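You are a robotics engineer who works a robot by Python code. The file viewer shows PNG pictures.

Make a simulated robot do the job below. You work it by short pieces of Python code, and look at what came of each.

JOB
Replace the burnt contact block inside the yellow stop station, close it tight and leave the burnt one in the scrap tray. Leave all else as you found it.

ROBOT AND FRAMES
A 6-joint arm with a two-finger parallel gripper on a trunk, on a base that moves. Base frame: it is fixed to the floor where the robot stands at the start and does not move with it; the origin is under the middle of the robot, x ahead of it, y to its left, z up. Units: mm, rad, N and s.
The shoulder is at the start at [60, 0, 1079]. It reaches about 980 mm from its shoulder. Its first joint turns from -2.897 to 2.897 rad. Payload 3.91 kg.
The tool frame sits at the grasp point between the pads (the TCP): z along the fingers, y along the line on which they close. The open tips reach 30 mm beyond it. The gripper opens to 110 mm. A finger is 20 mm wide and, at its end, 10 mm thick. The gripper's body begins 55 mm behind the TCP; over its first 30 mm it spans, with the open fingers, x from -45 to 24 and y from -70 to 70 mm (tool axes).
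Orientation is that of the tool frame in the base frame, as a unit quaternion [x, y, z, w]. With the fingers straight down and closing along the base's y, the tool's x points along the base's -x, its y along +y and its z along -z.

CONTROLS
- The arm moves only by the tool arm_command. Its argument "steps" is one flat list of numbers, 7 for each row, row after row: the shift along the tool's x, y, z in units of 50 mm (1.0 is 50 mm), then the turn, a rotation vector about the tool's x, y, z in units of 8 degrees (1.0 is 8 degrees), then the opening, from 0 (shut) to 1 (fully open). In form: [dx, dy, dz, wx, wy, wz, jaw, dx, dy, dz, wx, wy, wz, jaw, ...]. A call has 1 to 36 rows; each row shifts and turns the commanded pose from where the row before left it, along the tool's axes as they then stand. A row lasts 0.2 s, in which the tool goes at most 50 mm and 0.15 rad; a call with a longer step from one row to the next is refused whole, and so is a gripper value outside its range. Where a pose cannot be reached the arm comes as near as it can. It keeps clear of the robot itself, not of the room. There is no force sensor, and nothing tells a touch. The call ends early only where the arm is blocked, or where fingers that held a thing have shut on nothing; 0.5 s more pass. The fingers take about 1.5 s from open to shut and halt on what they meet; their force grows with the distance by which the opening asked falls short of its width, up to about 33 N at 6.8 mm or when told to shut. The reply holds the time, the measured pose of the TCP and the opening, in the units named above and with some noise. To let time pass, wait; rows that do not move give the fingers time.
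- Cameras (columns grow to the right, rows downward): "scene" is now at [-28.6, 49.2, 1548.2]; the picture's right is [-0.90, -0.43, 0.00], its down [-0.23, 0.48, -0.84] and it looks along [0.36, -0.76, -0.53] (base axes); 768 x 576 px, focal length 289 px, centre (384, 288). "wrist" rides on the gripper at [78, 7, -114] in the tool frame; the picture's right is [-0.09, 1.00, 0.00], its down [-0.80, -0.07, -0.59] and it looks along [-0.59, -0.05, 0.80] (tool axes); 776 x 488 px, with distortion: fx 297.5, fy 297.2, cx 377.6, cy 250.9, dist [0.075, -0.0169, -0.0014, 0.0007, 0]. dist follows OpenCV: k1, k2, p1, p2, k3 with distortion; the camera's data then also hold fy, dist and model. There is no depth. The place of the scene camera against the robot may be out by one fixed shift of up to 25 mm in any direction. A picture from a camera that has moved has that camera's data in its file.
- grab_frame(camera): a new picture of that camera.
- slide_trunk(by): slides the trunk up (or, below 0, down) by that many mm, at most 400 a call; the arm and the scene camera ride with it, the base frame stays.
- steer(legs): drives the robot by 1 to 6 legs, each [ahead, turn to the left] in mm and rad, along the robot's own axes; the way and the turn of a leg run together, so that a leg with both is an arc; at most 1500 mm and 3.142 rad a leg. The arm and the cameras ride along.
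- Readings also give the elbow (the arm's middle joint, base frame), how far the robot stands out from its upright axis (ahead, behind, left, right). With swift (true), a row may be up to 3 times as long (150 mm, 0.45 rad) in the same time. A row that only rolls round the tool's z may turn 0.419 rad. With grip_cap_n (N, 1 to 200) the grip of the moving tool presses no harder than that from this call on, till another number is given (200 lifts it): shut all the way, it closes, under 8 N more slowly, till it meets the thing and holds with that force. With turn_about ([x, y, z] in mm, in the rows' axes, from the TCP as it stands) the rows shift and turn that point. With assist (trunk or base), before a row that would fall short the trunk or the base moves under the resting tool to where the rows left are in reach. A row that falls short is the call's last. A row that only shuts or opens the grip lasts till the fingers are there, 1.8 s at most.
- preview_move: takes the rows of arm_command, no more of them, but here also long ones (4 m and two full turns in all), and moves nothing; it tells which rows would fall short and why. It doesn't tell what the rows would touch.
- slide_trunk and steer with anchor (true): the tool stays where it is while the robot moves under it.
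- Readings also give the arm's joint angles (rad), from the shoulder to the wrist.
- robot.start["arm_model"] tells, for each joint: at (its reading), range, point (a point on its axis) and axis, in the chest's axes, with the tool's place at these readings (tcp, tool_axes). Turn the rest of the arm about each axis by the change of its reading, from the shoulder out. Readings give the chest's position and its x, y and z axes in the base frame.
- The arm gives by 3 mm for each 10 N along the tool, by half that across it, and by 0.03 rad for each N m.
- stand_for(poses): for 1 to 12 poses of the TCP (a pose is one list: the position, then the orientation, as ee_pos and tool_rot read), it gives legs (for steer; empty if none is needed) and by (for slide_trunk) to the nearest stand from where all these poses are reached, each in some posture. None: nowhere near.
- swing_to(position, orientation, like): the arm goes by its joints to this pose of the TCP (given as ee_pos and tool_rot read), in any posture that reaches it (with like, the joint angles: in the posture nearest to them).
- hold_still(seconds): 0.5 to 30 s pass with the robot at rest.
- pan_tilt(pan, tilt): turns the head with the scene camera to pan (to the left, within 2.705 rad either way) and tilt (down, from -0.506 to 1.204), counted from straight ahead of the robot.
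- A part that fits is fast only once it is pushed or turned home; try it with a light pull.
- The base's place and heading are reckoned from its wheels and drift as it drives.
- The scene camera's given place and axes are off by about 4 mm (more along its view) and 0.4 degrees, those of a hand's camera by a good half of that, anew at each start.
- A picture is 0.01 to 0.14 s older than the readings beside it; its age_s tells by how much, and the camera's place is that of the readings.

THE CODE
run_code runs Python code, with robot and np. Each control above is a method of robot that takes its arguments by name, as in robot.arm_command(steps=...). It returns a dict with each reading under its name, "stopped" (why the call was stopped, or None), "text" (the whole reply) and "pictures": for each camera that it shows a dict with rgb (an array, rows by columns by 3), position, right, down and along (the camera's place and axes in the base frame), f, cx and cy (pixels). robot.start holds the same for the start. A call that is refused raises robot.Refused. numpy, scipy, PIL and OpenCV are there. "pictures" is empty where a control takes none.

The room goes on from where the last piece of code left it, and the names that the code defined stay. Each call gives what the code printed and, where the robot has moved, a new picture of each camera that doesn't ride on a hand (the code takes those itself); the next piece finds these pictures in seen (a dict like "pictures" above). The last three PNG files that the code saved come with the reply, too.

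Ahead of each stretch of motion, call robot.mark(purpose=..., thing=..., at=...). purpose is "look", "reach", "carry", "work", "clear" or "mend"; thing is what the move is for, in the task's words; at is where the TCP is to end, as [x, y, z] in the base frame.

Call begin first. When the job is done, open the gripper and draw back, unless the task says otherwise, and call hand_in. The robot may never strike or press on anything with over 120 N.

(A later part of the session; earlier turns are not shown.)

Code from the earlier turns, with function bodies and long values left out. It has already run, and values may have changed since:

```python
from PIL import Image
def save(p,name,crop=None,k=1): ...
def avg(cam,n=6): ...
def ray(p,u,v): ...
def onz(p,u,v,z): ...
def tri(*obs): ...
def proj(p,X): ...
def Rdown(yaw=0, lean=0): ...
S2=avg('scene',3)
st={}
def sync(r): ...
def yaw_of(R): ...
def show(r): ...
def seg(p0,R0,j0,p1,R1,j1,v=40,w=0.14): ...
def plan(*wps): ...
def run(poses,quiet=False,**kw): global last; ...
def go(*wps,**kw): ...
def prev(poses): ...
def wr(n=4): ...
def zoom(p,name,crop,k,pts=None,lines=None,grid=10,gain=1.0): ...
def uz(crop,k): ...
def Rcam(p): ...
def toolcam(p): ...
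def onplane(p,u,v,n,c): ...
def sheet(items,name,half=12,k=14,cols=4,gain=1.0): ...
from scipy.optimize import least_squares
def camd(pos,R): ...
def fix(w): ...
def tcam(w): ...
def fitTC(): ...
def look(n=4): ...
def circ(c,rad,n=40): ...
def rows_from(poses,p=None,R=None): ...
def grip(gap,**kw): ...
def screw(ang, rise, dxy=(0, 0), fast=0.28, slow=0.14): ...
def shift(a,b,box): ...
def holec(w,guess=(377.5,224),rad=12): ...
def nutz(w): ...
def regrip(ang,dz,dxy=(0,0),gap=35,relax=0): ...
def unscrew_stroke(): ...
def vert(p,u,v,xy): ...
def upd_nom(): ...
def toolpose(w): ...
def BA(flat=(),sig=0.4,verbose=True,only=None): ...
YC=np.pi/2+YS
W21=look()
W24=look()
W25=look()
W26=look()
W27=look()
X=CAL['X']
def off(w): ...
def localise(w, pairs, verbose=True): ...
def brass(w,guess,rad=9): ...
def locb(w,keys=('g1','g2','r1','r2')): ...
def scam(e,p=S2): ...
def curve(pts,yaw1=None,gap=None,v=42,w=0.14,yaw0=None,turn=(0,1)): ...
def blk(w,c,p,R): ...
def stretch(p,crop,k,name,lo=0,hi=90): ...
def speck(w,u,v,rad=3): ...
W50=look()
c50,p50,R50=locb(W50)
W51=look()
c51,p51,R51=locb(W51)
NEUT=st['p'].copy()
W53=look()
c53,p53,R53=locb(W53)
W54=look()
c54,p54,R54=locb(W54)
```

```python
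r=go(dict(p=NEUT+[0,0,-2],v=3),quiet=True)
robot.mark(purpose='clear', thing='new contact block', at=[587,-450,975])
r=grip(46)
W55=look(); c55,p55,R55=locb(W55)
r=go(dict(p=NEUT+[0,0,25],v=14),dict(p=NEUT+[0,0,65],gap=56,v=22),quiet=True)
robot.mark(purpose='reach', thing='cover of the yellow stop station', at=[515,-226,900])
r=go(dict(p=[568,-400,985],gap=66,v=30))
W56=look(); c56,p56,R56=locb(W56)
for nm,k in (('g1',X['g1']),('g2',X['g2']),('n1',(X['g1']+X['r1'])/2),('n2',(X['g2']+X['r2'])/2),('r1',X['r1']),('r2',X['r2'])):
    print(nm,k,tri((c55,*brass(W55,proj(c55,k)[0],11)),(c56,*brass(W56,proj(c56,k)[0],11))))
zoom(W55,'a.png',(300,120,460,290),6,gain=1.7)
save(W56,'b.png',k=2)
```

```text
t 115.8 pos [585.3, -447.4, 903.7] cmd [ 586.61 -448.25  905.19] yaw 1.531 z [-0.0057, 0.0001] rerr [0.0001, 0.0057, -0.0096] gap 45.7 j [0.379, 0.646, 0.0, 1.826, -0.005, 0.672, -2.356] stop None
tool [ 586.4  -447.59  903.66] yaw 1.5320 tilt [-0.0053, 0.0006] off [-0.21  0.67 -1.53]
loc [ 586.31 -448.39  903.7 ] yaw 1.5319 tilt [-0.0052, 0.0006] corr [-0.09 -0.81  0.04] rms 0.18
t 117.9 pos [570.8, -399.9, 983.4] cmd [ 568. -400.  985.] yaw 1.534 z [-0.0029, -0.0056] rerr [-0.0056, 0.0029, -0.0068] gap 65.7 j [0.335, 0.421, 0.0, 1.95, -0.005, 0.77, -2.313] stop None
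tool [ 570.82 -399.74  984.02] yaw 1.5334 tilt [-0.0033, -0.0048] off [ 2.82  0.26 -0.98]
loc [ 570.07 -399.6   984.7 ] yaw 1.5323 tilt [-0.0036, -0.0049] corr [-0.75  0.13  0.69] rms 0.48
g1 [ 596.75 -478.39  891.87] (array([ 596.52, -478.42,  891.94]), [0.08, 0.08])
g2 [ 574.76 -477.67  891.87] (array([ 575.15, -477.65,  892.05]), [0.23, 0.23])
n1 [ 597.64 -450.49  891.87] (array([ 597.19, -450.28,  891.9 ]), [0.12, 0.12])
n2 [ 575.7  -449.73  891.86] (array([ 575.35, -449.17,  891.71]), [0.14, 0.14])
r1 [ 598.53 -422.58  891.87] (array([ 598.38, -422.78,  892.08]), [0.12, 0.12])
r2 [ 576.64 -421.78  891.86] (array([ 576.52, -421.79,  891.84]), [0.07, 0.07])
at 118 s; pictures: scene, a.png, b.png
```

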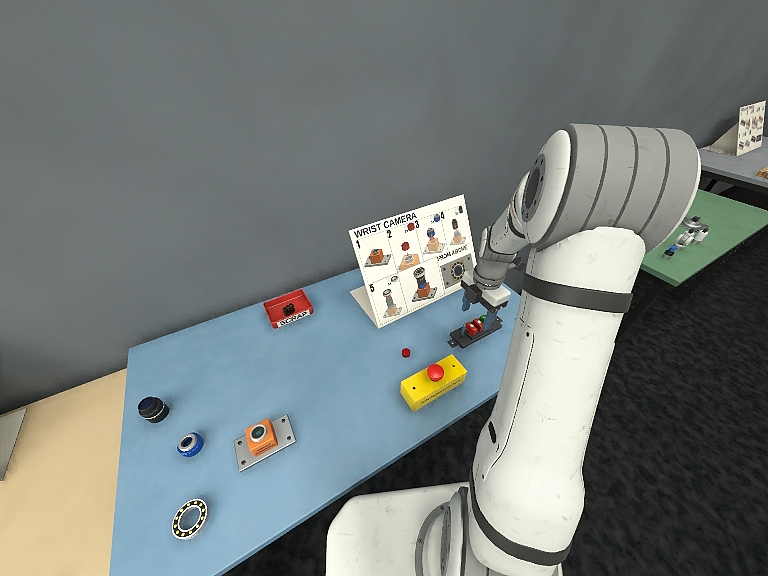

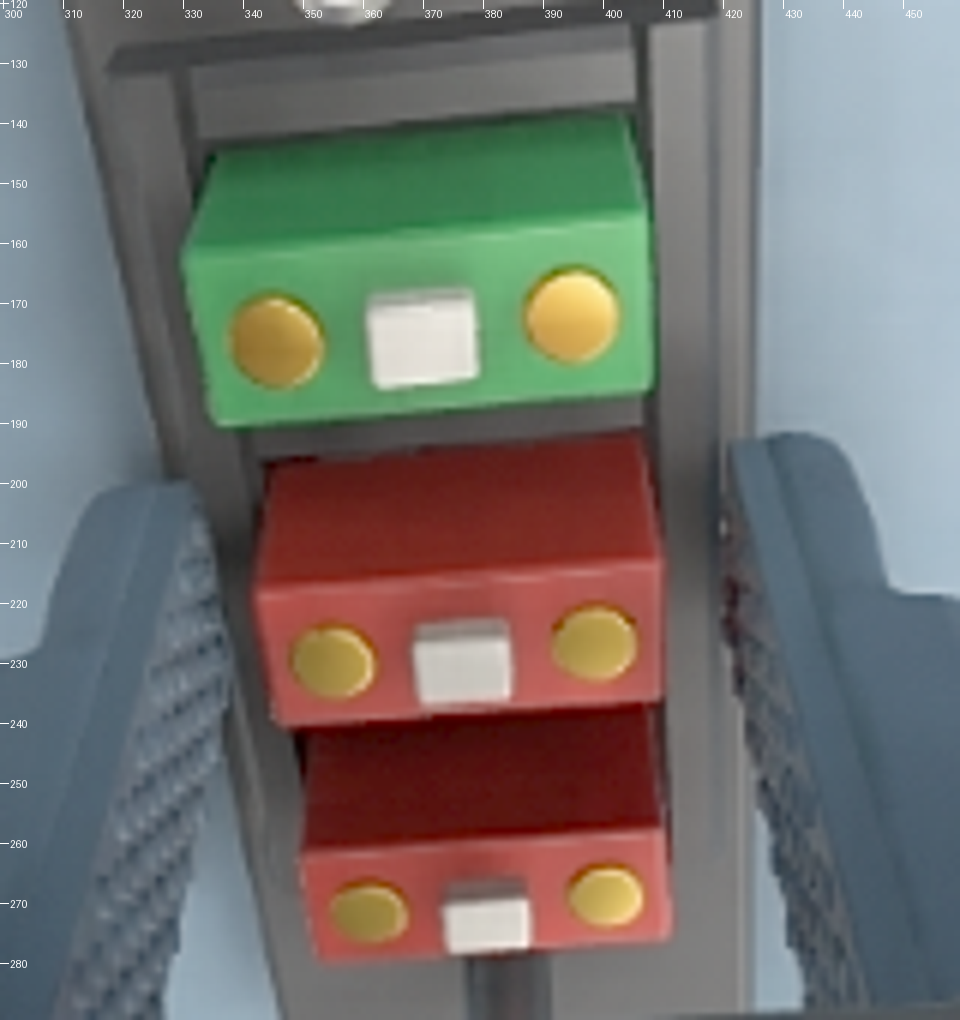

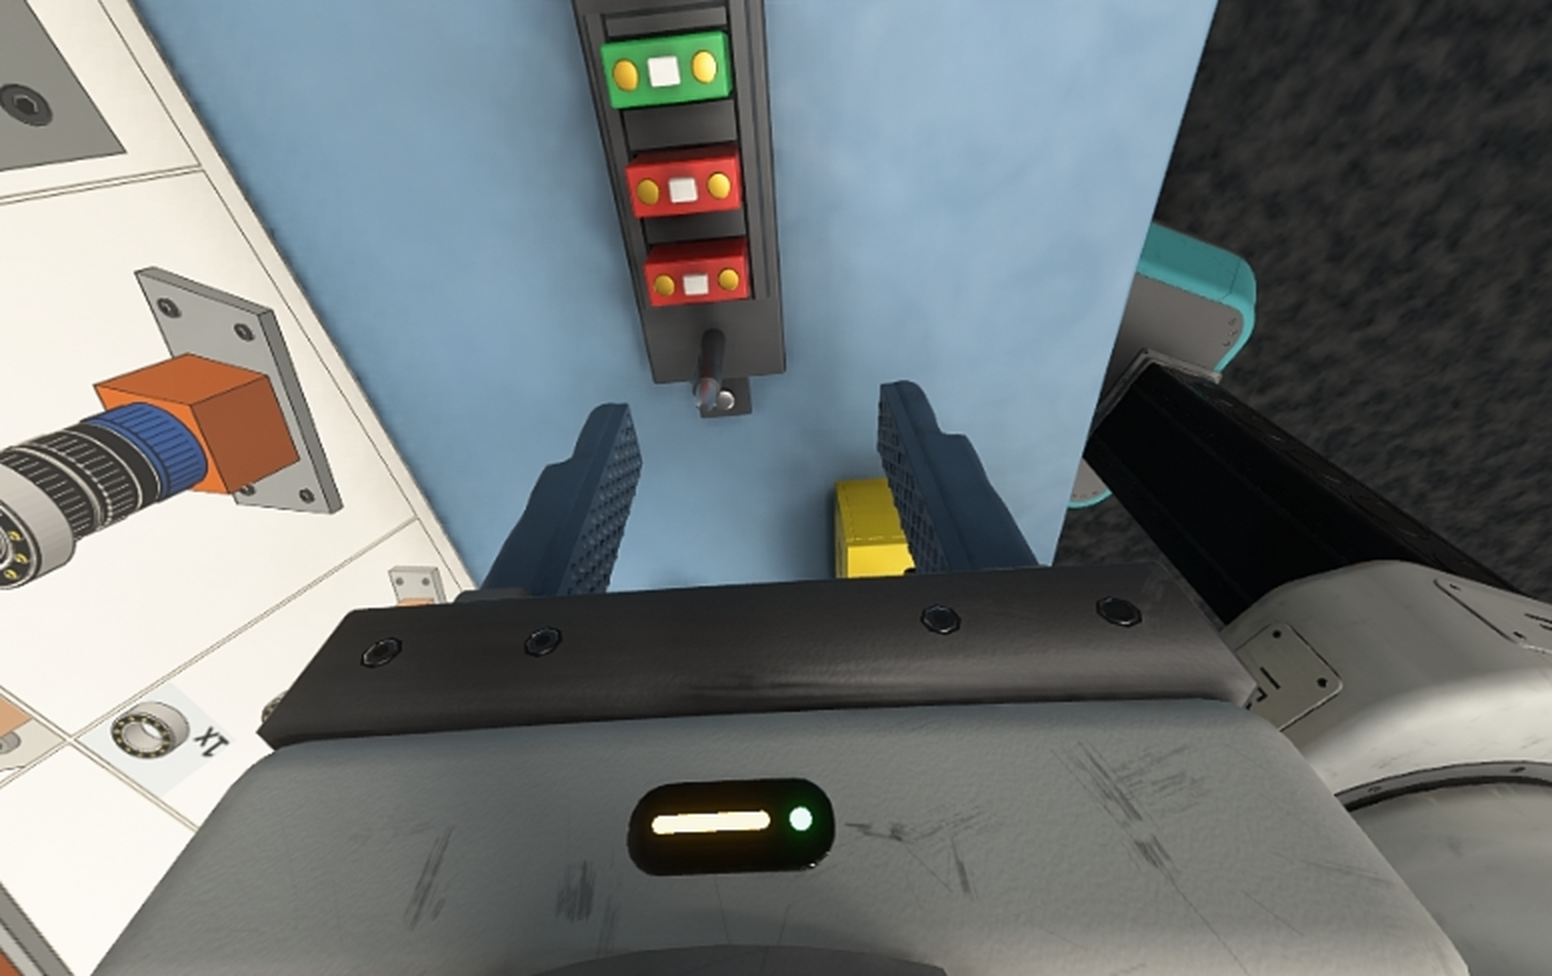

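```python
r=run(curve([[530,-290,985],[515,-232,972],[514.5,-226,950]],yaw1=YC,gap=78,v=36))
W57=look(); F57=fix(W57)
T24=tcam(W24); p24,R24=toolpose(W24); p27,R27=toolpose(W27)
inhand={k:R24.inv().apply(X[k]-p24) for k in 'ABCD'}
pk={k:p27+R27.apply(v) for k,v in inhand.items()}
print(pk)
zoom(W57,'a.png',(200,0,560,300),4,pts=proj(F57,list(pk.values())),grid=20)
```

```text
t 119.5 pos [516.6, -224.4, 949.6] cmd [ 514.5 -226.   950. ] yaw 1.531 z [0.0042, -0.0015] rerr [-0.0015, -0.0042, -0.0056] gap 77.6 j [0.073, 0.215, 0.0, 2.428, -0.003, 0.496, -2.051] stop None
tool [ 516.42 -224.36  950.28] yaw 1.5322 tilt [0.0036, -0.0017] off [1.92 1.64 0.28]
{'A': array([ 482.74, -303.1 ,  899.98]), 'B': array([ 540.31, -304.86,  900.3 ]), 'C': array([ 545.29, -149.19,  900.55]), 'D': array([ 487.9 , -147.39,  900.39])}
at 119 s; pictures: scene, a.png
```

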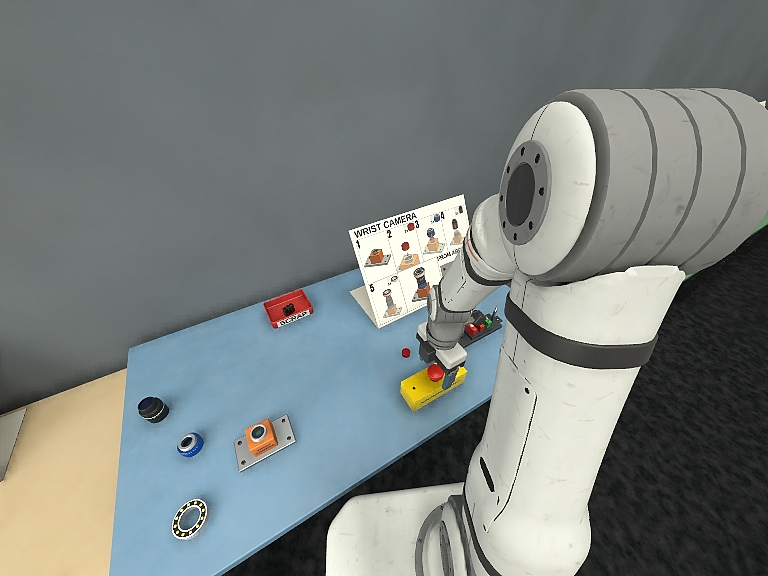

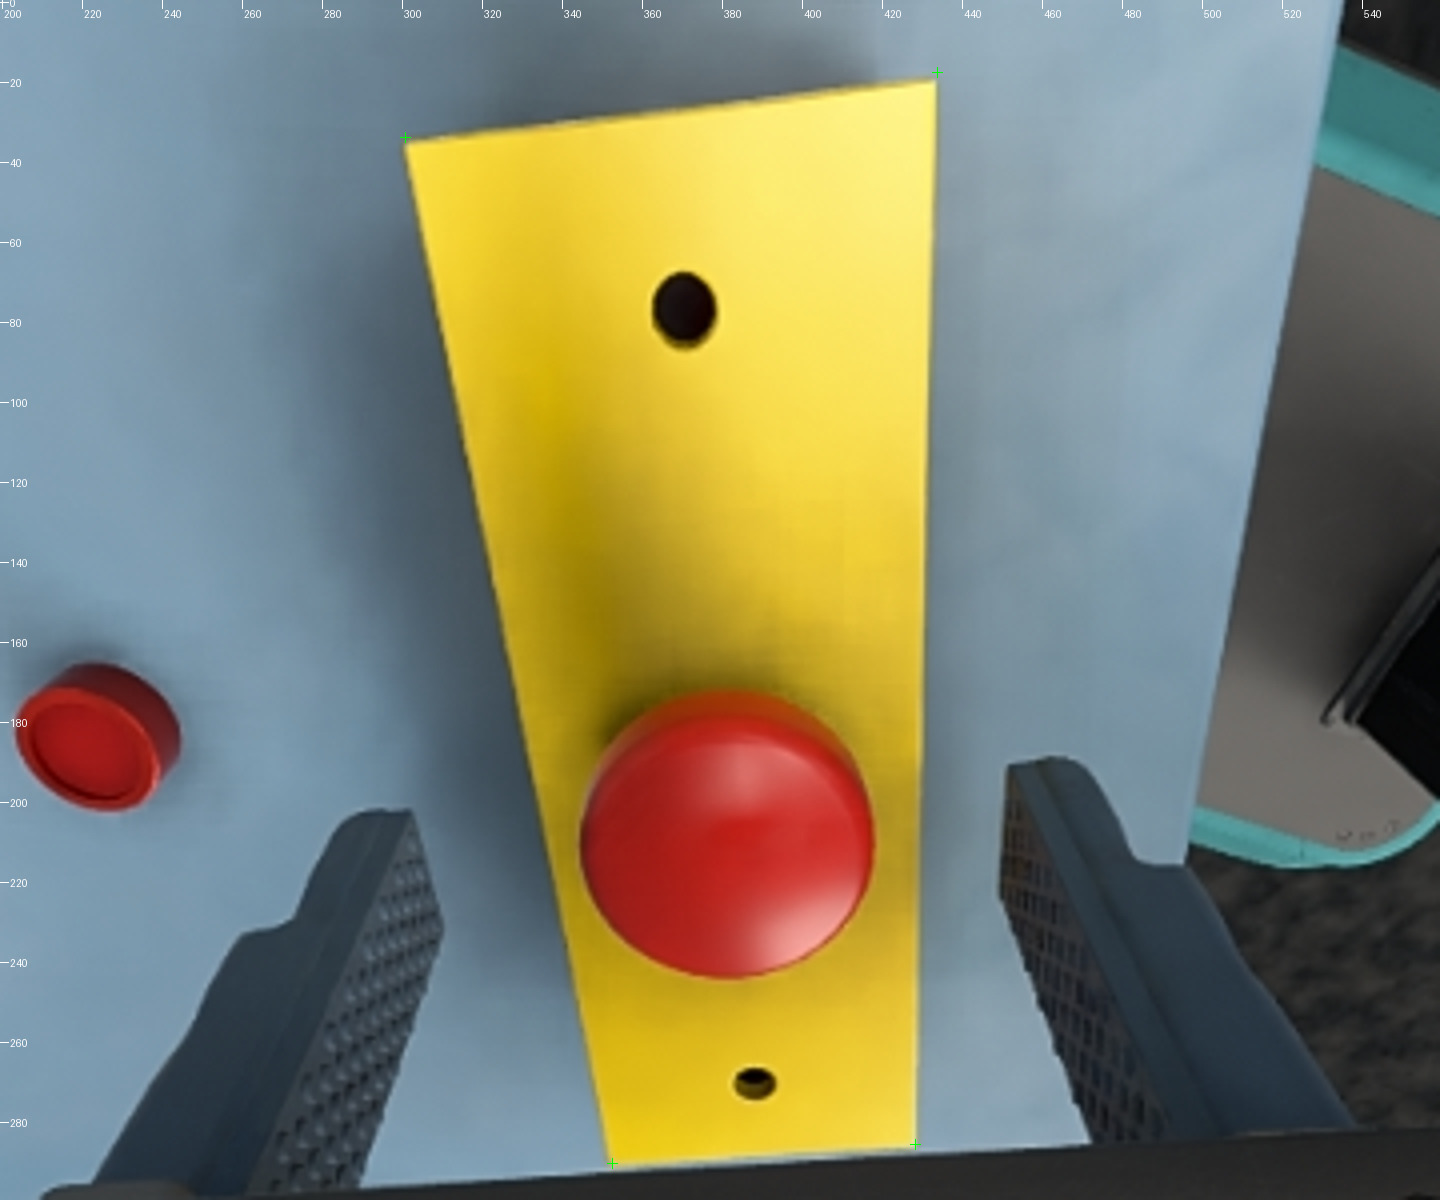

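```python
p57,_=toolpose(W57)
r=go(dict(p=st['p']+np.array([514.4,-226.6,899.5])-p57,gap=68,v=13))
W58=look()
r=grip(0)
W59=look()
def edge_fit(w,a,b,n=40,half=5):
    # subpixel line of the yellow edge between image points a,b -> line in undistorted normalised coords
    from scipy.ndimage import map_coordinates
    im=w['rgb'].astype(float); Y=(im[...,0]+im[...,1])/2-im[...,2]
    a=np.array(a,float);b=np.array(b,float);t=(b-a)/np.linalg.norm(b-a);nn=np.array([-t[1],t[0]]);pts=[]
    ss=np.linspace(-half,half,81)
    for k in np.linspace(0,1,n):
        c=a+(b-a)*k; q=c+ss[:,None]*nn; v=map_coordinates(Y,[q[:,1],q[:,0]],order=1)
        mid=(v[:8].mean()+v[-8:].mean())/2; i=np.where(np.diff(np.sign(v-mid)))[0]
        if len(i): pts.append(q[i[0]])
    return np.array(pts)
def cover_in_hand(w):
    T=tcam(w); L=edge_fit(w,(265.5,58),(302,196)); Rr=edge_fit(w,(449.7,37),(443.3,185))
    def lines(z):
        out=[]
        for E in (L,Rr):
            Q=np.array([onz(T,u,v,z) for u,v in E]); out.append(np.polyfit(Q[:,0],Q[:,1],1))
        return out
    l,r_=lines(-1.0); wd=lambda x:np.polyval(r_,x)-np.polyval(l,x)
    print('slopes %.4f %.4f'%(l[0],r_[0]),'width@70 %.2f @25 %.2f'%(wd(70),wd(25)),'mid@60 %.2f'%((np.polyval(r_,60)+np.polyval(l,60))/2))
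for w in (W24,W25,W26,W27,W59): cover_in_hand(w)
sheet([(W26,362.3,108),(W26,263.3,53),(W26,450,32),(W59,362.3,108),(W59,263.3,53),(W59,450,32)],'a.png',half=15,k=12,cols=3)
```

```text
t 120.8 pos [514.6, -230.4, 897.6] cmd [ 512.48 -228.24  899.22] yaw 1.534 z [-0.0014, 0.0014] rerr [0.0014, 0.0014, -0.0028] gap 67.7 j [0.093, 0.361, 0.0, 2.443, -0.002, 0.339, -2.073] stop None
tool [ 514.25 -230.58  898.03] yaw 1.5332 tilt [-0.0019, 0.0014] off [ 1.77 -2.34 -1.19]
t 121.8 pos [514.3, -230.1, 897.4] cmd [ 512.48 -228.24  899.22] yaw 1.531 z [-0.0014, 0.0014] rerr [0.0014, 0.0014, -0.0056] gap 57.5 j [0.093, 0.36, 0.0, 2.445, -0.002, 0.337, -2.072] stop None
tool [ 513.91 -230.25  897.82] yaw 1.5317 tilt [-0.0018, 0.0012] off [ 1.43 -2.01 -1.4 ]
slopes -0.0066 -0.0037 width@70 57.76 @25 57.63 mid@60 -0.22
slopes -0.0068 -0.0042 width@70 57.74 @25 57.62 mid@60 -0.23
slopes -0.0067 -0.0041 width@70 57.71 @25 57.59 mid@60 -0.22
slopes -0.0069 -0.0038 width@70 57.78 @25 57.64 mid@60 -0.22
slopes 0.0017 -0.0017 width@70 58.38 @25 58.53 mid@60 -0.17
at 122 s; pictures: scene, _t.png, a.png
```

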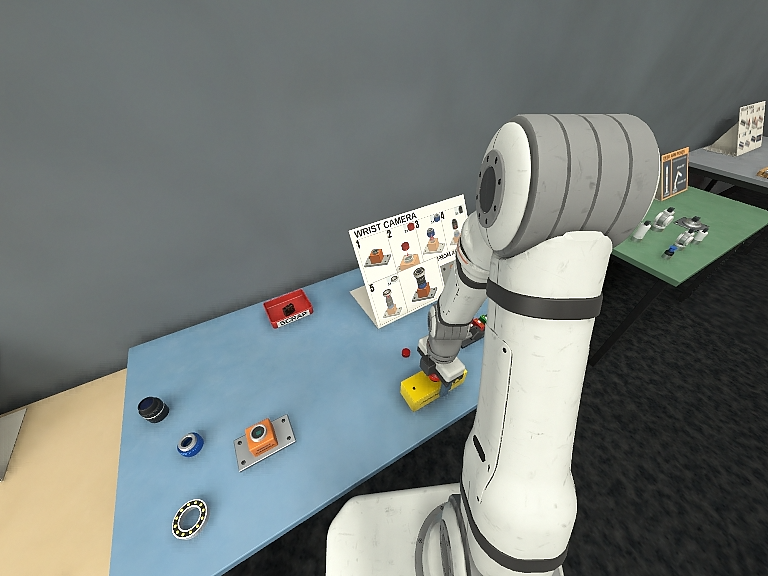

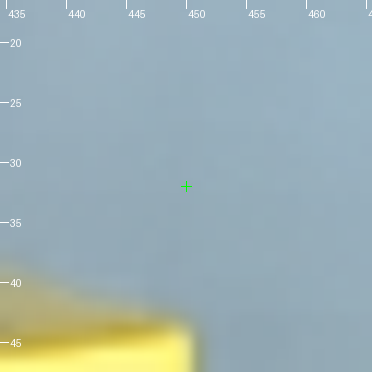

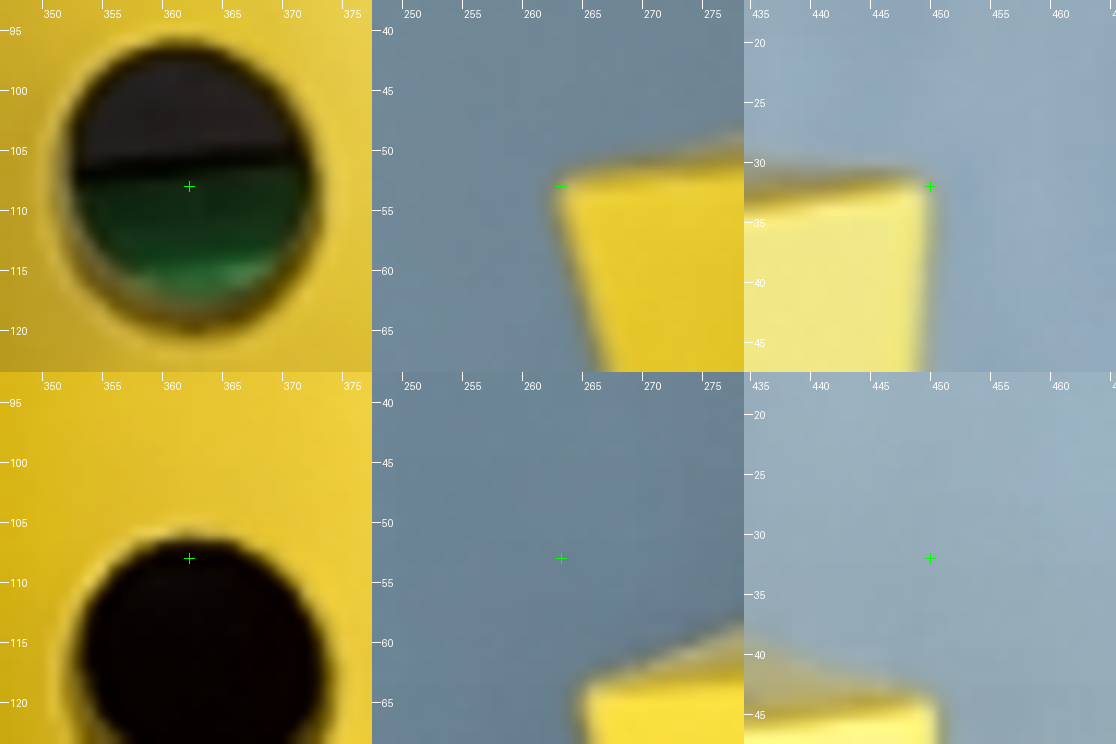

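```python
T59=tcam(W59)
def hole_fit(w,guess,z):
    from scipy.ndimage import map_coordinates
    T=tcam(w); c=onz(T,*guess,z); g=w['rgb'].astype(float)[...,:2].mean(2); pts=[]
    rr=np.linspace(5.5,2,70)
    for a_ in np.linspace(0,2*np.pi,48,endpoint=False):
        Q=c+np.c_[rr*np.cos(a_),rr*np.sin(a_),0*rr]; q=proj(T,Q); v=map_coordinates(g,[q[:,1],q[:,0]],order=1)
        i=np.where(v<0.72*v[:8].mean())[0]
        if len(i): pts.append(Q[i[0],:2])
    pts=np.array(pts); so=least_squares(lambda x:np.linalg.norm(pts-x[:2],axis=1)-x[2],[*c[:2],3.8],loss='soft_l1',f_scale=0.1); return so.x
h26=hole_fit(W26,(362.3,108),-1.1); h59=hole_fit(W59,(363,118),-2.6); print(h26,h59)
print('check',p24+R24.apply([*h26[:2],-1.1]),X['stud'])
HOLE=np.array([*h59[:2],-2.6])
TGC=np.array([*X['stud'][:2],912.4])-Rdown(YC).apply(HOLE); print(TGC)
robot.mark(purpose='carry', thing='cover of the yellow stop station', at=[float(round(v)) for v in TGC])
r=run(plan(dict(p=st['p']+[0,0,30],v=15)),quiet=True)
r=run(curve([[514,-232,975],[524,-270,1003],[570,-410,1005],[TGC[0]-1.5,TGC[1]+0.5,995]],yaw1=YC+0.004,v=36)+seg([TGC[0]-1.5,TGC[1]+0.5,995],Rdown(YC+0.004),0,[TGC[0]-1.5,TGC[1]+0.5,980],Rdown(YC+0.004),0,v=15))
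W60=look(); F60=fix(W60); cover_in_hand(W60); print(hole_fit(W60,(363,118),-2.6))
zoom(W60,'a.png',(250,0,470,150),6,pts=proj(F60,[X['Afoot'],X['Bfoot'],X['Alow'],X['Blow']]),gain=1.5)
```

```text
[58.47 -0.13  3.84] [55.66 -0.05  3.84]
check [ 584.86 -509.91  912.55] [ 584.74 -509.87  925.16]
[ 586.58 -454.25  909.8 ]
t 125.1 pos [584.1, -456.4, 980.2] cmd [ 585.08 -453.75  980.  ] yaw 1.534 z [-0.0014, 0.0014] rerr [0.0014, 0.0014, -0.0068] gap 57.5 j [0.391, 0.529, 0.0, 1.78, -0.002, 0.834, -2.372] stop None
tool [ 584.57 -455.71  980.16] yaw 1.5328 tilt [-0.0011, 0.0016] off [-0.51 -1.96  0.16]
slopes 0.0021 -0.0046 width@70 58.26 @25 58.56 mid@60 -0.17
[55.65 -0.01  3.84]
at 125 s; pictures: scene, a.png
```

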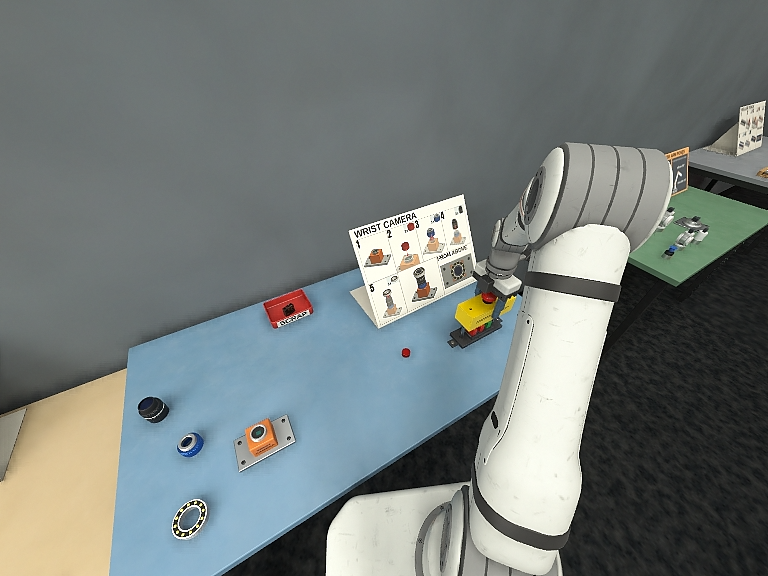

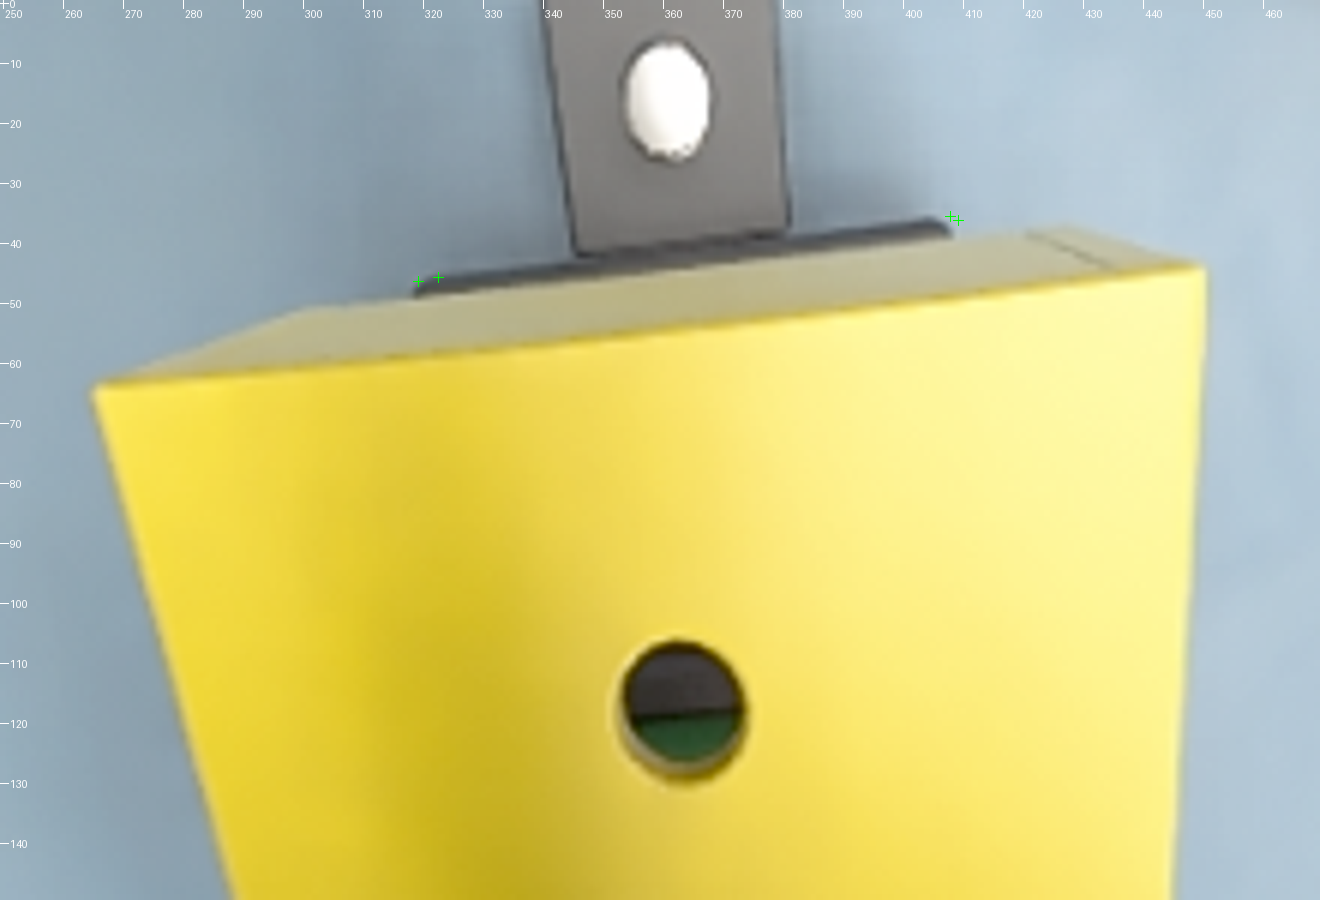

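```python
c60,p60,R60=localise(W60,[(X['Afoot'],406,35.3),(X['Bfoot'],320.3,45.8)])
d=np.array([*TGC[:2],930])-p60
r=go(dict(p=st['p']+d*[0.9,0.9,0.4],R=Rdown(YC+0.007),v=11),dict(p=st['p']+d*[0.9,0.9,1],v=10))
W61=look(); F61=fix(W61)
zoom(W61,'a.png',(290,10,440,145),8,pts=proj(F61,[X['Afoot'],X['Bfoot'],X['stud']]),gain=1.5)
```

```text
loc [ 583.52 -455.52  979.96] yaw 1.5320 tilt [-0.002, 0.0019] corr [-1.05  0.19 -0.2 ] rms 0.19
t 126.4 pos [587.2, -454.5, 929.0] cmd [ 587.83 -452.6   930.04] yaw 1.543 z [-0.0028, 0.0029] rerr [0.0029, 0.0028, -0.0013] gap 57.5 j [0.386, 0.609, 0.0, 1.805, -0.002, 0.73, -2.374] stop None
tool [ 587.08 -454.6   929.38] yaw 1.5419 tilt [-0.0024, 0.002] off [-0.75 -2.   -0.67]
at 126 s; pictures: scene, a.png
```

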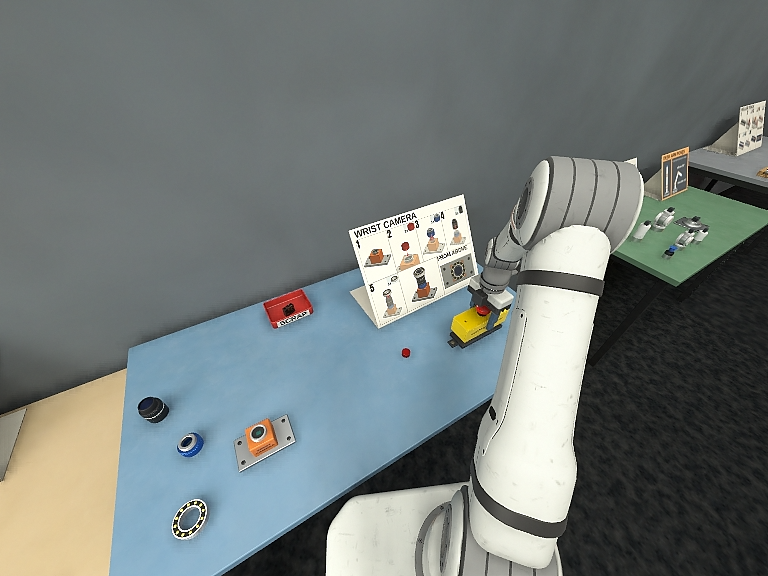

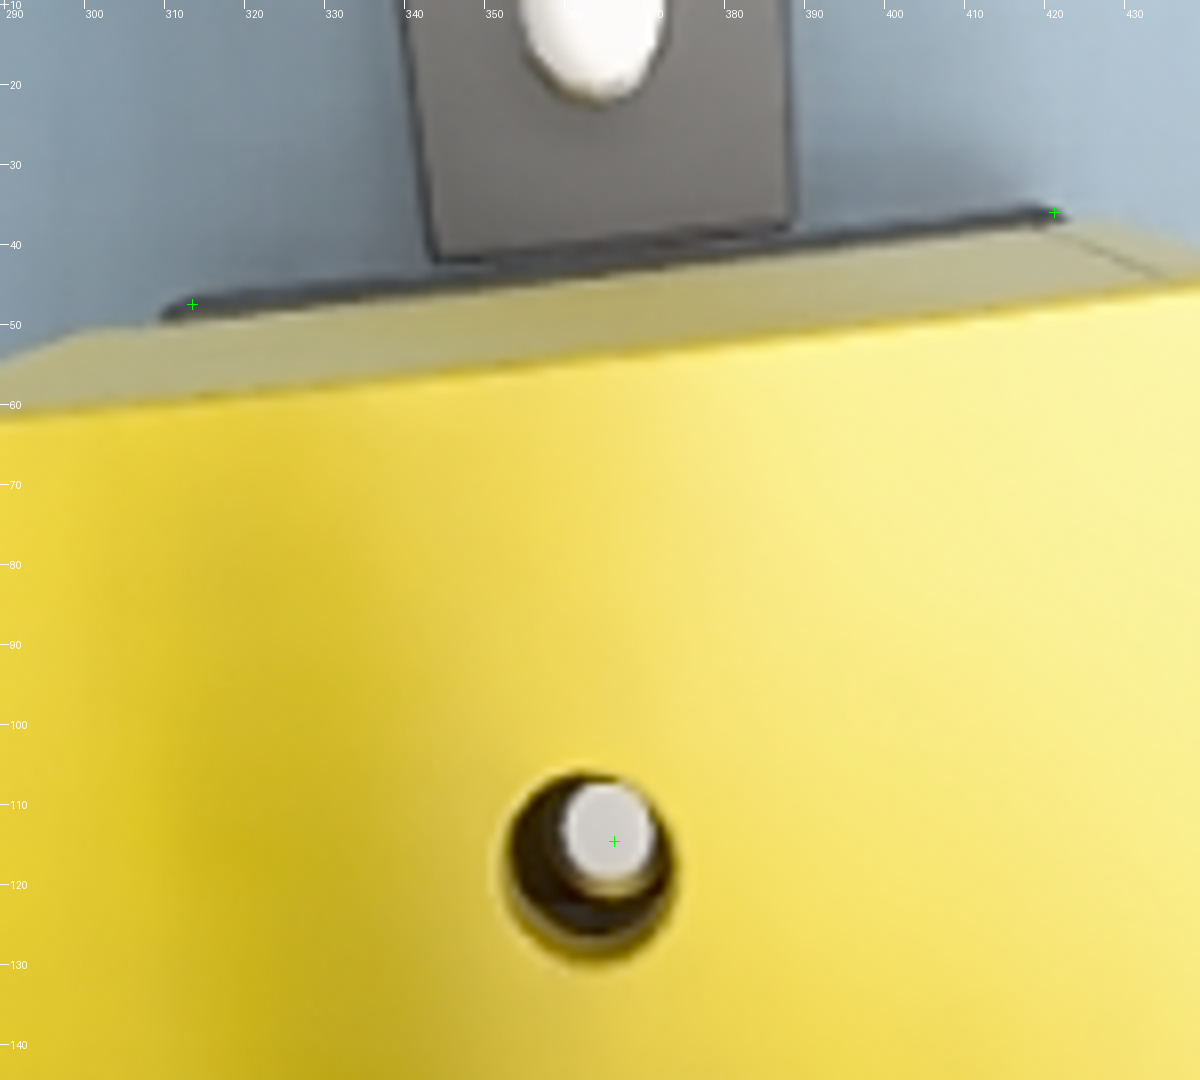

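```python
c61,p61,R61=localise(W61,[(X['Afoot'],419.8,34.7),(X['Bfoot'],312,46.5),(X['stud'],365.5,113.3)])
h=p61+R61.apply(HOLE); h2=p61+R61.apply(HOLE+[-120,0.06,0]); print(h,X['stud'],h2,X['pin'])
e=((X['stud']+X['pin'])-(h+h2))/2; e[2]=0; print(e)
r=go(dict(p=st['p']+e+[0,0.3,-3],R=Rdown(YC+0.004),v=3.2),dict(p=st['p']+e+[0,0.6,-13],v=2.5))
W62=look(); print(hole_fit(W62,(363,118),-2.6)); cover_in_hand(W62)
zoom(W62,'a.png',(290,10,440,145),6,pts=proj(fix(W62),[X['Afoot'],X['Bfoot'],X['stud']]),gain=1.5)
```

```text
loc [ 586.74 -454.1   929.4 ] yaw 1.5411 tilt [-0.0043, 0.0026] corr [-0.35  0.5   0.02] rms 0.27
[ 585.15 -509.74  931.86] [ 584.74 -509.87  925.16] [ 588.65 -389.79  932.16] [ 588.84 -390.04  920.06]
[-0.11 -0.19  0.  ]
t 127.8 pos [587.4, -453.6, 918.0] cmd [ 587.72 -452.19  917.04] yaw 1.540 z [-0.0056, 0.0029] rerr [0.0029, 0.0056, -0.0011] gap 57.5 j [0.384, 0.63, 0.0, 1.806, -0.005, 0.707, -2.367] stop None
tool [ 587.51 -453.33  917.37] yaw 1.5389 tilt [-0.0051, 0.0028] off [-0.21 -1.14  0.33]
[55.65 -0.13  3.99]
slopes 0.0022 -0.0023 width@70 58.32 @25 58.53 mid@60 -0.16
at 128 s; pictures: scene, a.png
```

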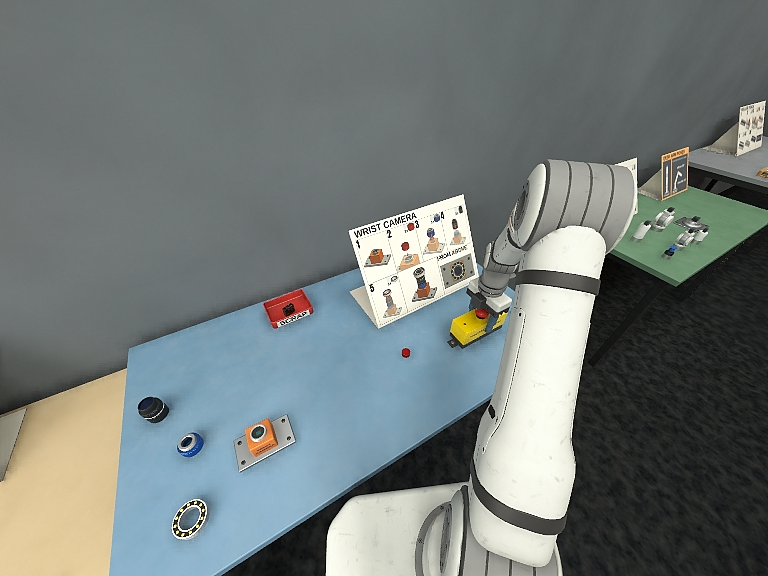

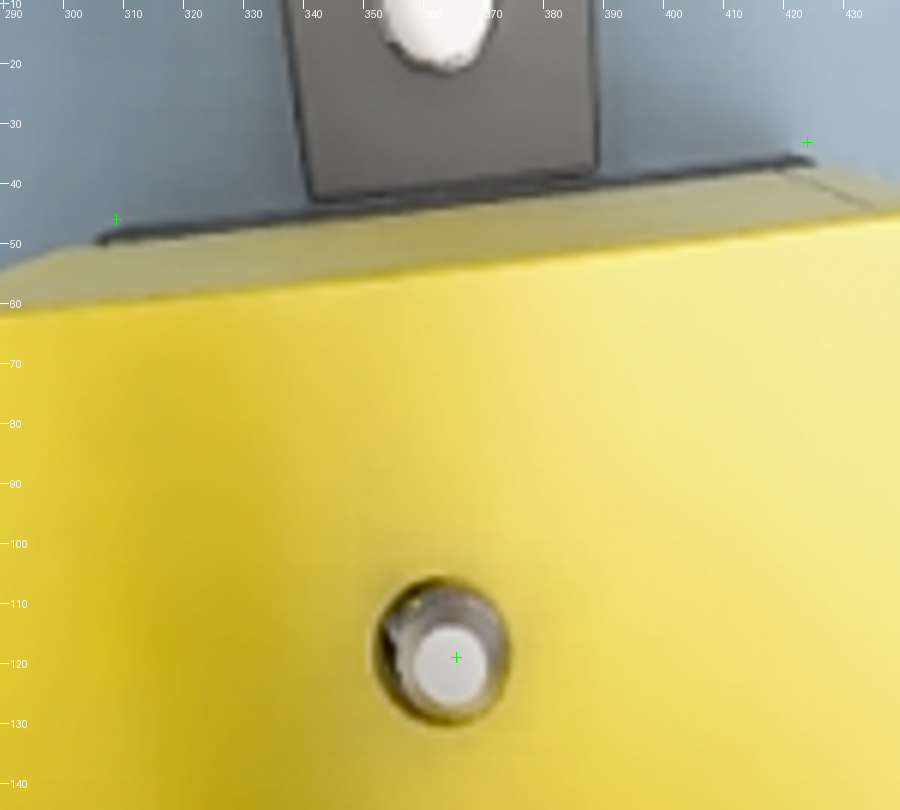

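```python
r=go(dict(p=st['p']+[-0.6,0,-10.5],v=2.7))
W63=look(); print(hole_fit(W63,(363,118),-2.6)); cover_in_hand(W63)
zoom(W63,'a.png',(290,10,440,145),6,pts=proj(fix(W63),[X['Afoot'],X['Bfoot'],X['stud']]),gain=1.5)
S6=avg('scene',4); 
im=Image.new('RGB',(1400,700)); 
for i,S in enumerate((S2,S6)): im.paste(Image.fromarray(S['rgb']).crop((440,305,490,355)).resize((700,700),Image.BICUBIC),(700*i,0))
im.save('b.png')
```

```text
t 128.8 pos [587.2, -454.2, 910.5] cmd [ 587.12 -452.19  906.54] yaw 1.540 z [-0.0028, 0.0029] rerr [0.0029, 0.0028, -0.0011] gap 57.5 j [0.386, 0.644, 0.0, 1.808, -0.002, 0.691, -2.372] stop None
tool [ 586.85 -453.99  909.85] yaw 1.5389 tilt [-0.002, 0.0009] off [-0.27 -1.8   3.3 ]
[55.57 -0.1   4.05]
slopes 0.0023 -0.0024 width@70 58.32 @25 58.54 mid@60 -0.15
at 129 s; pictures: scene, a.png, b.png
```

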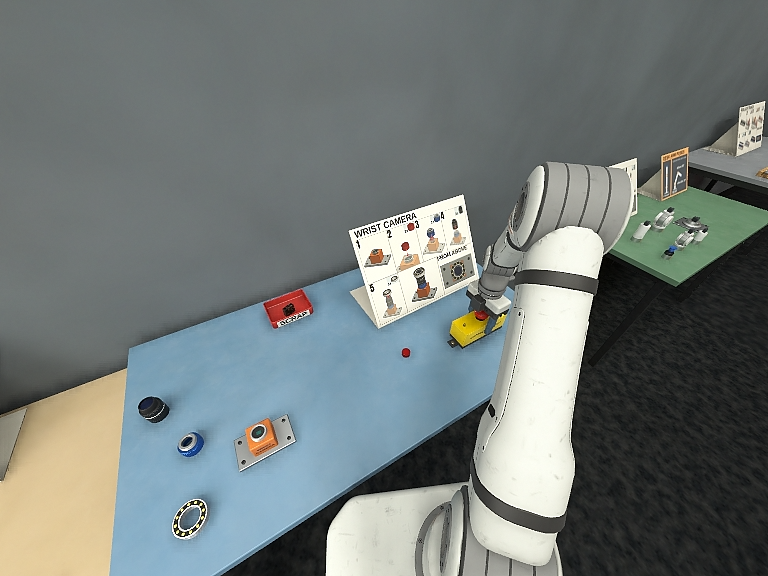

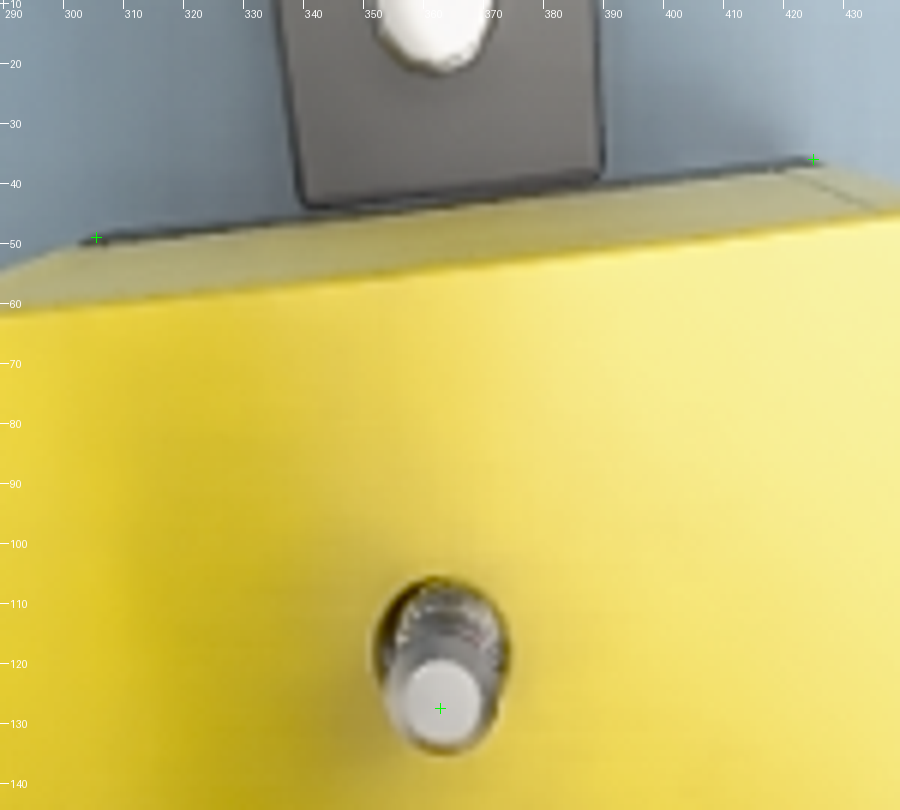

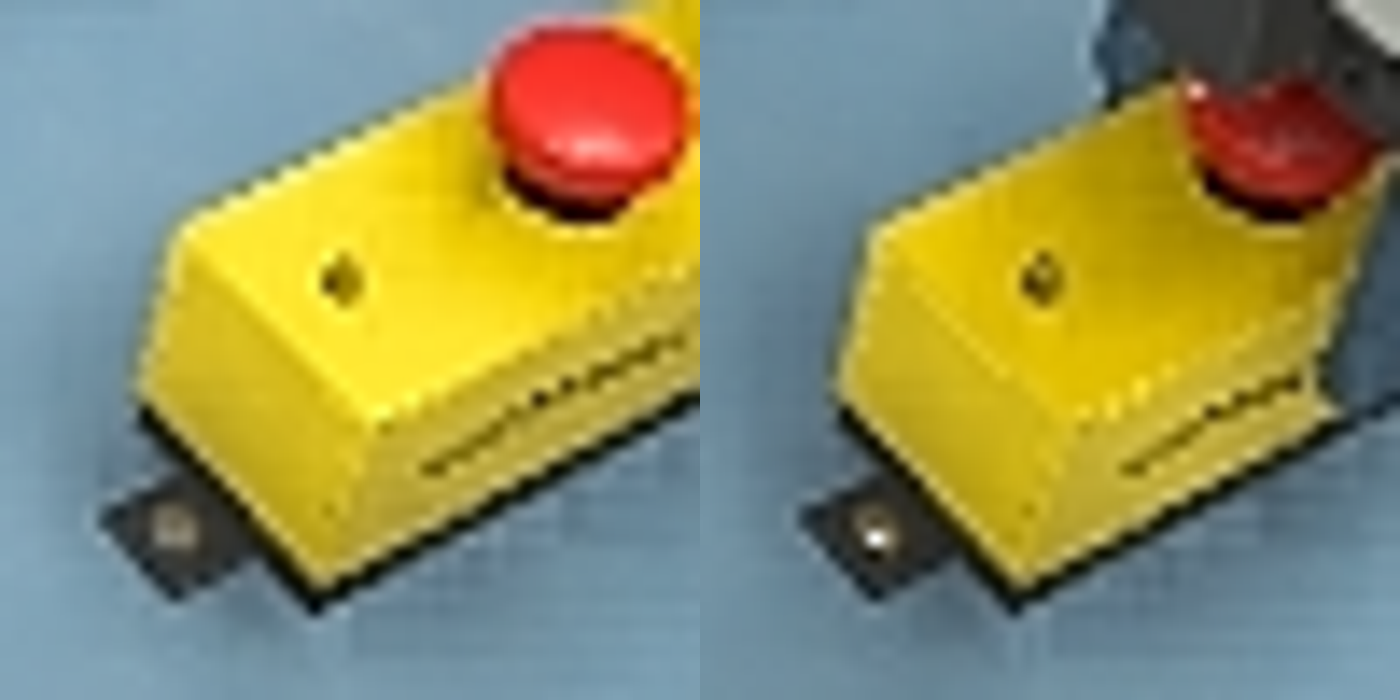

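```python
robot.mark(purpose='clear', thing='cover of the yellow stop station', at=[587,-454,980])
pp=st['p']+[0,0,2.5]
r=run([(pp,st['R'],0),(pp,st['R'],70/110)],quiet=True)
r=go(dict(p=[*st['p'][:2],982],v=25))
W64=look(); F64=fix(W64)
zoom(W64,'a.png',(260,0,500,300),4,pts=proj(F64,[X[k] for k in ('A','B','C','D','stud','pin')]),grid=20)
u,v,_=holec(W21); NP=onz(fix(W21),u,v,866.3); print(NP)
robot.mark(purpose='reach', thing='thumb nut of the yellow stop station', at=[500,-552,883])
r=run(curve([[560,-485,987],[510,-542,965],[NP[0],NP[1],925]],yaw1=1.7,gap=44,v=32)+seg([NP[0],NP[1],925],Rdown(1.7),44/110,[NP[0],NP[1],903],Rdown(1.7),42/110,v=12))
W65=look(); F65=fix(W65); q=proj(F65,NP)[0]; u,v,_=holec(W65,q); print(q,u,v,onz(F65,u,v,866.3))
zoom(W65,'b.png',(300,135,460,270),6,pts=[q])
```

```text
t 130.6 pos [588.5, -449.6, 979.5] cmd [ 587.12 -452.19  982.  ] yaw 1.540 z [-0.0028, 0.0029] rerr [0.0029, 0.0028, -0.0011] gap 69.6 j [0.379, 0.524, 0.0, 1.787, -0.002, 0.831, -2.367] stop None
tool [ 588.23 -449.64  979.32] yaw 1.5386 tilt [-0.0019, 0.0018] off [ 1.11  2.55 -2.68]
[ 500.11 -552.86  866.3 ]
t 132.7 pos [499.2, -553.6, 902.0] cmd [ 500.11 -552.86  903.  ] yaw 1.695 z [-0.0015, 0.0013] rerr [0.0013, 0.0015, -0.0047] gap 41.4 j [0.621, 0.71, 0.0, 1.7, 0.002, 0.733, -2.768] stop None
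tool [ 499.57 -553.69  901.27] yaw 1.6949 tilt [-0.0005, 0.0016] off [-0.54 -0.83 -1.73]
[376.52 209.71] 376.96811348073635 207.56118749795877 [ 499.91 -554.23  866.3 ]
at 133 s; pictures: scene, a.png, b.png
```

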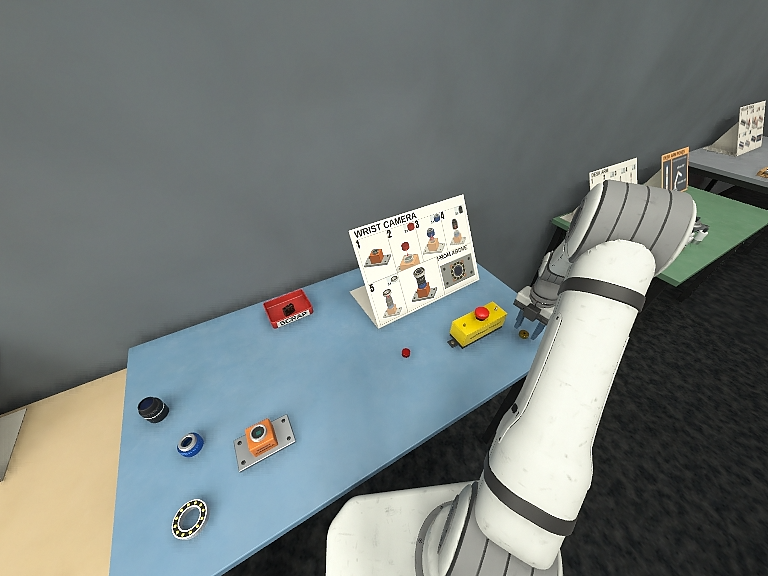

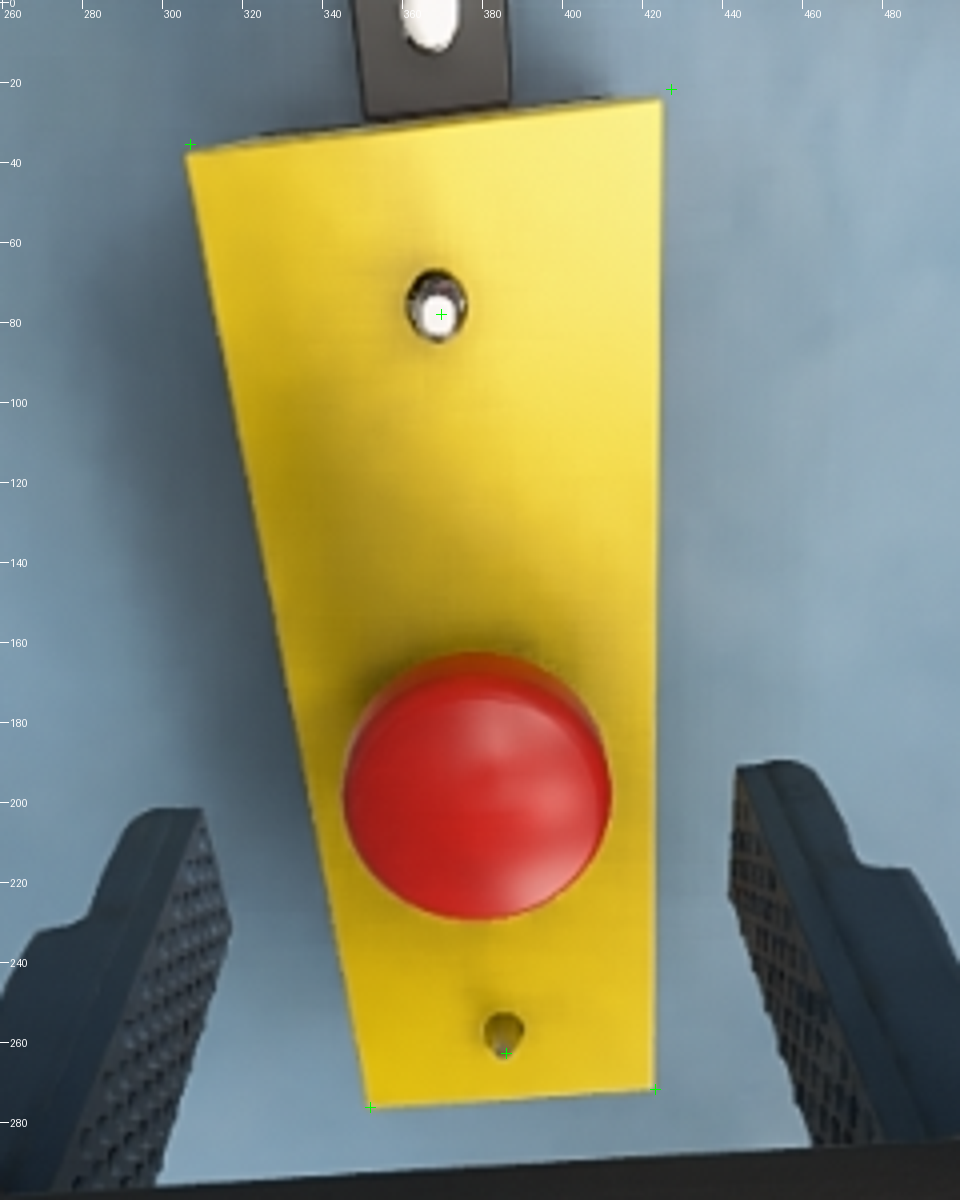

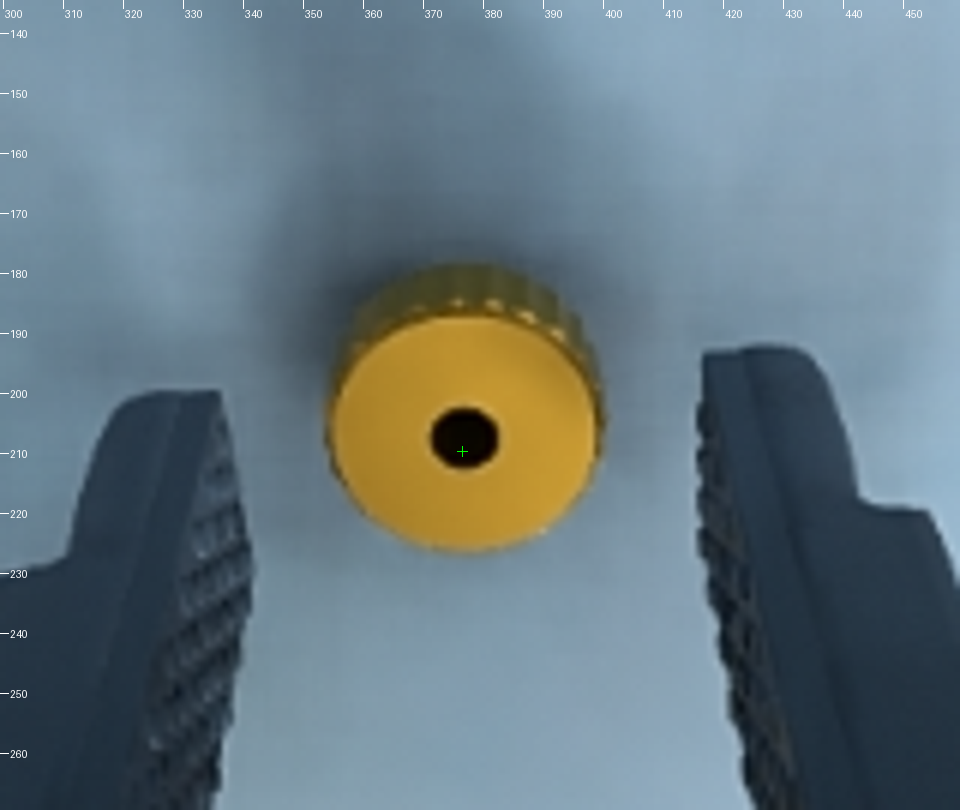

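```python
r=go(dict(p=st['p']+[0.3,-0.3,-18.8],gap=36,v=6.5))
W66=look(); u,v,_=holec(W66); zt=toolpose(W66)[0][2]-866.3; e=onz(tcam(W66),u,v,zt); print(u,v,e)
```

```text
t 134.0 pos [500.0, -555.1, 883.0] cmd [ 500.41 -553.16  884.2 ] yaw 1.697 z [-0.0017, 0.0041] rerr [0.0041, 0.0017, -0.0032] gap 35.5 j [0.621, 0.749, 0.0, 1.696, 0.002, 0.7, -2.768] stop None
tool [ 500.6  -554.86  882.64] yaw 1.6962 tilt [-0.0008, 0.0046] off [ 0.19 -1.7  -1.56]
377.53913931553757 229.28107415343328 [-2.01 -0.13 16.34]
at 134 s; pictures: scene
```

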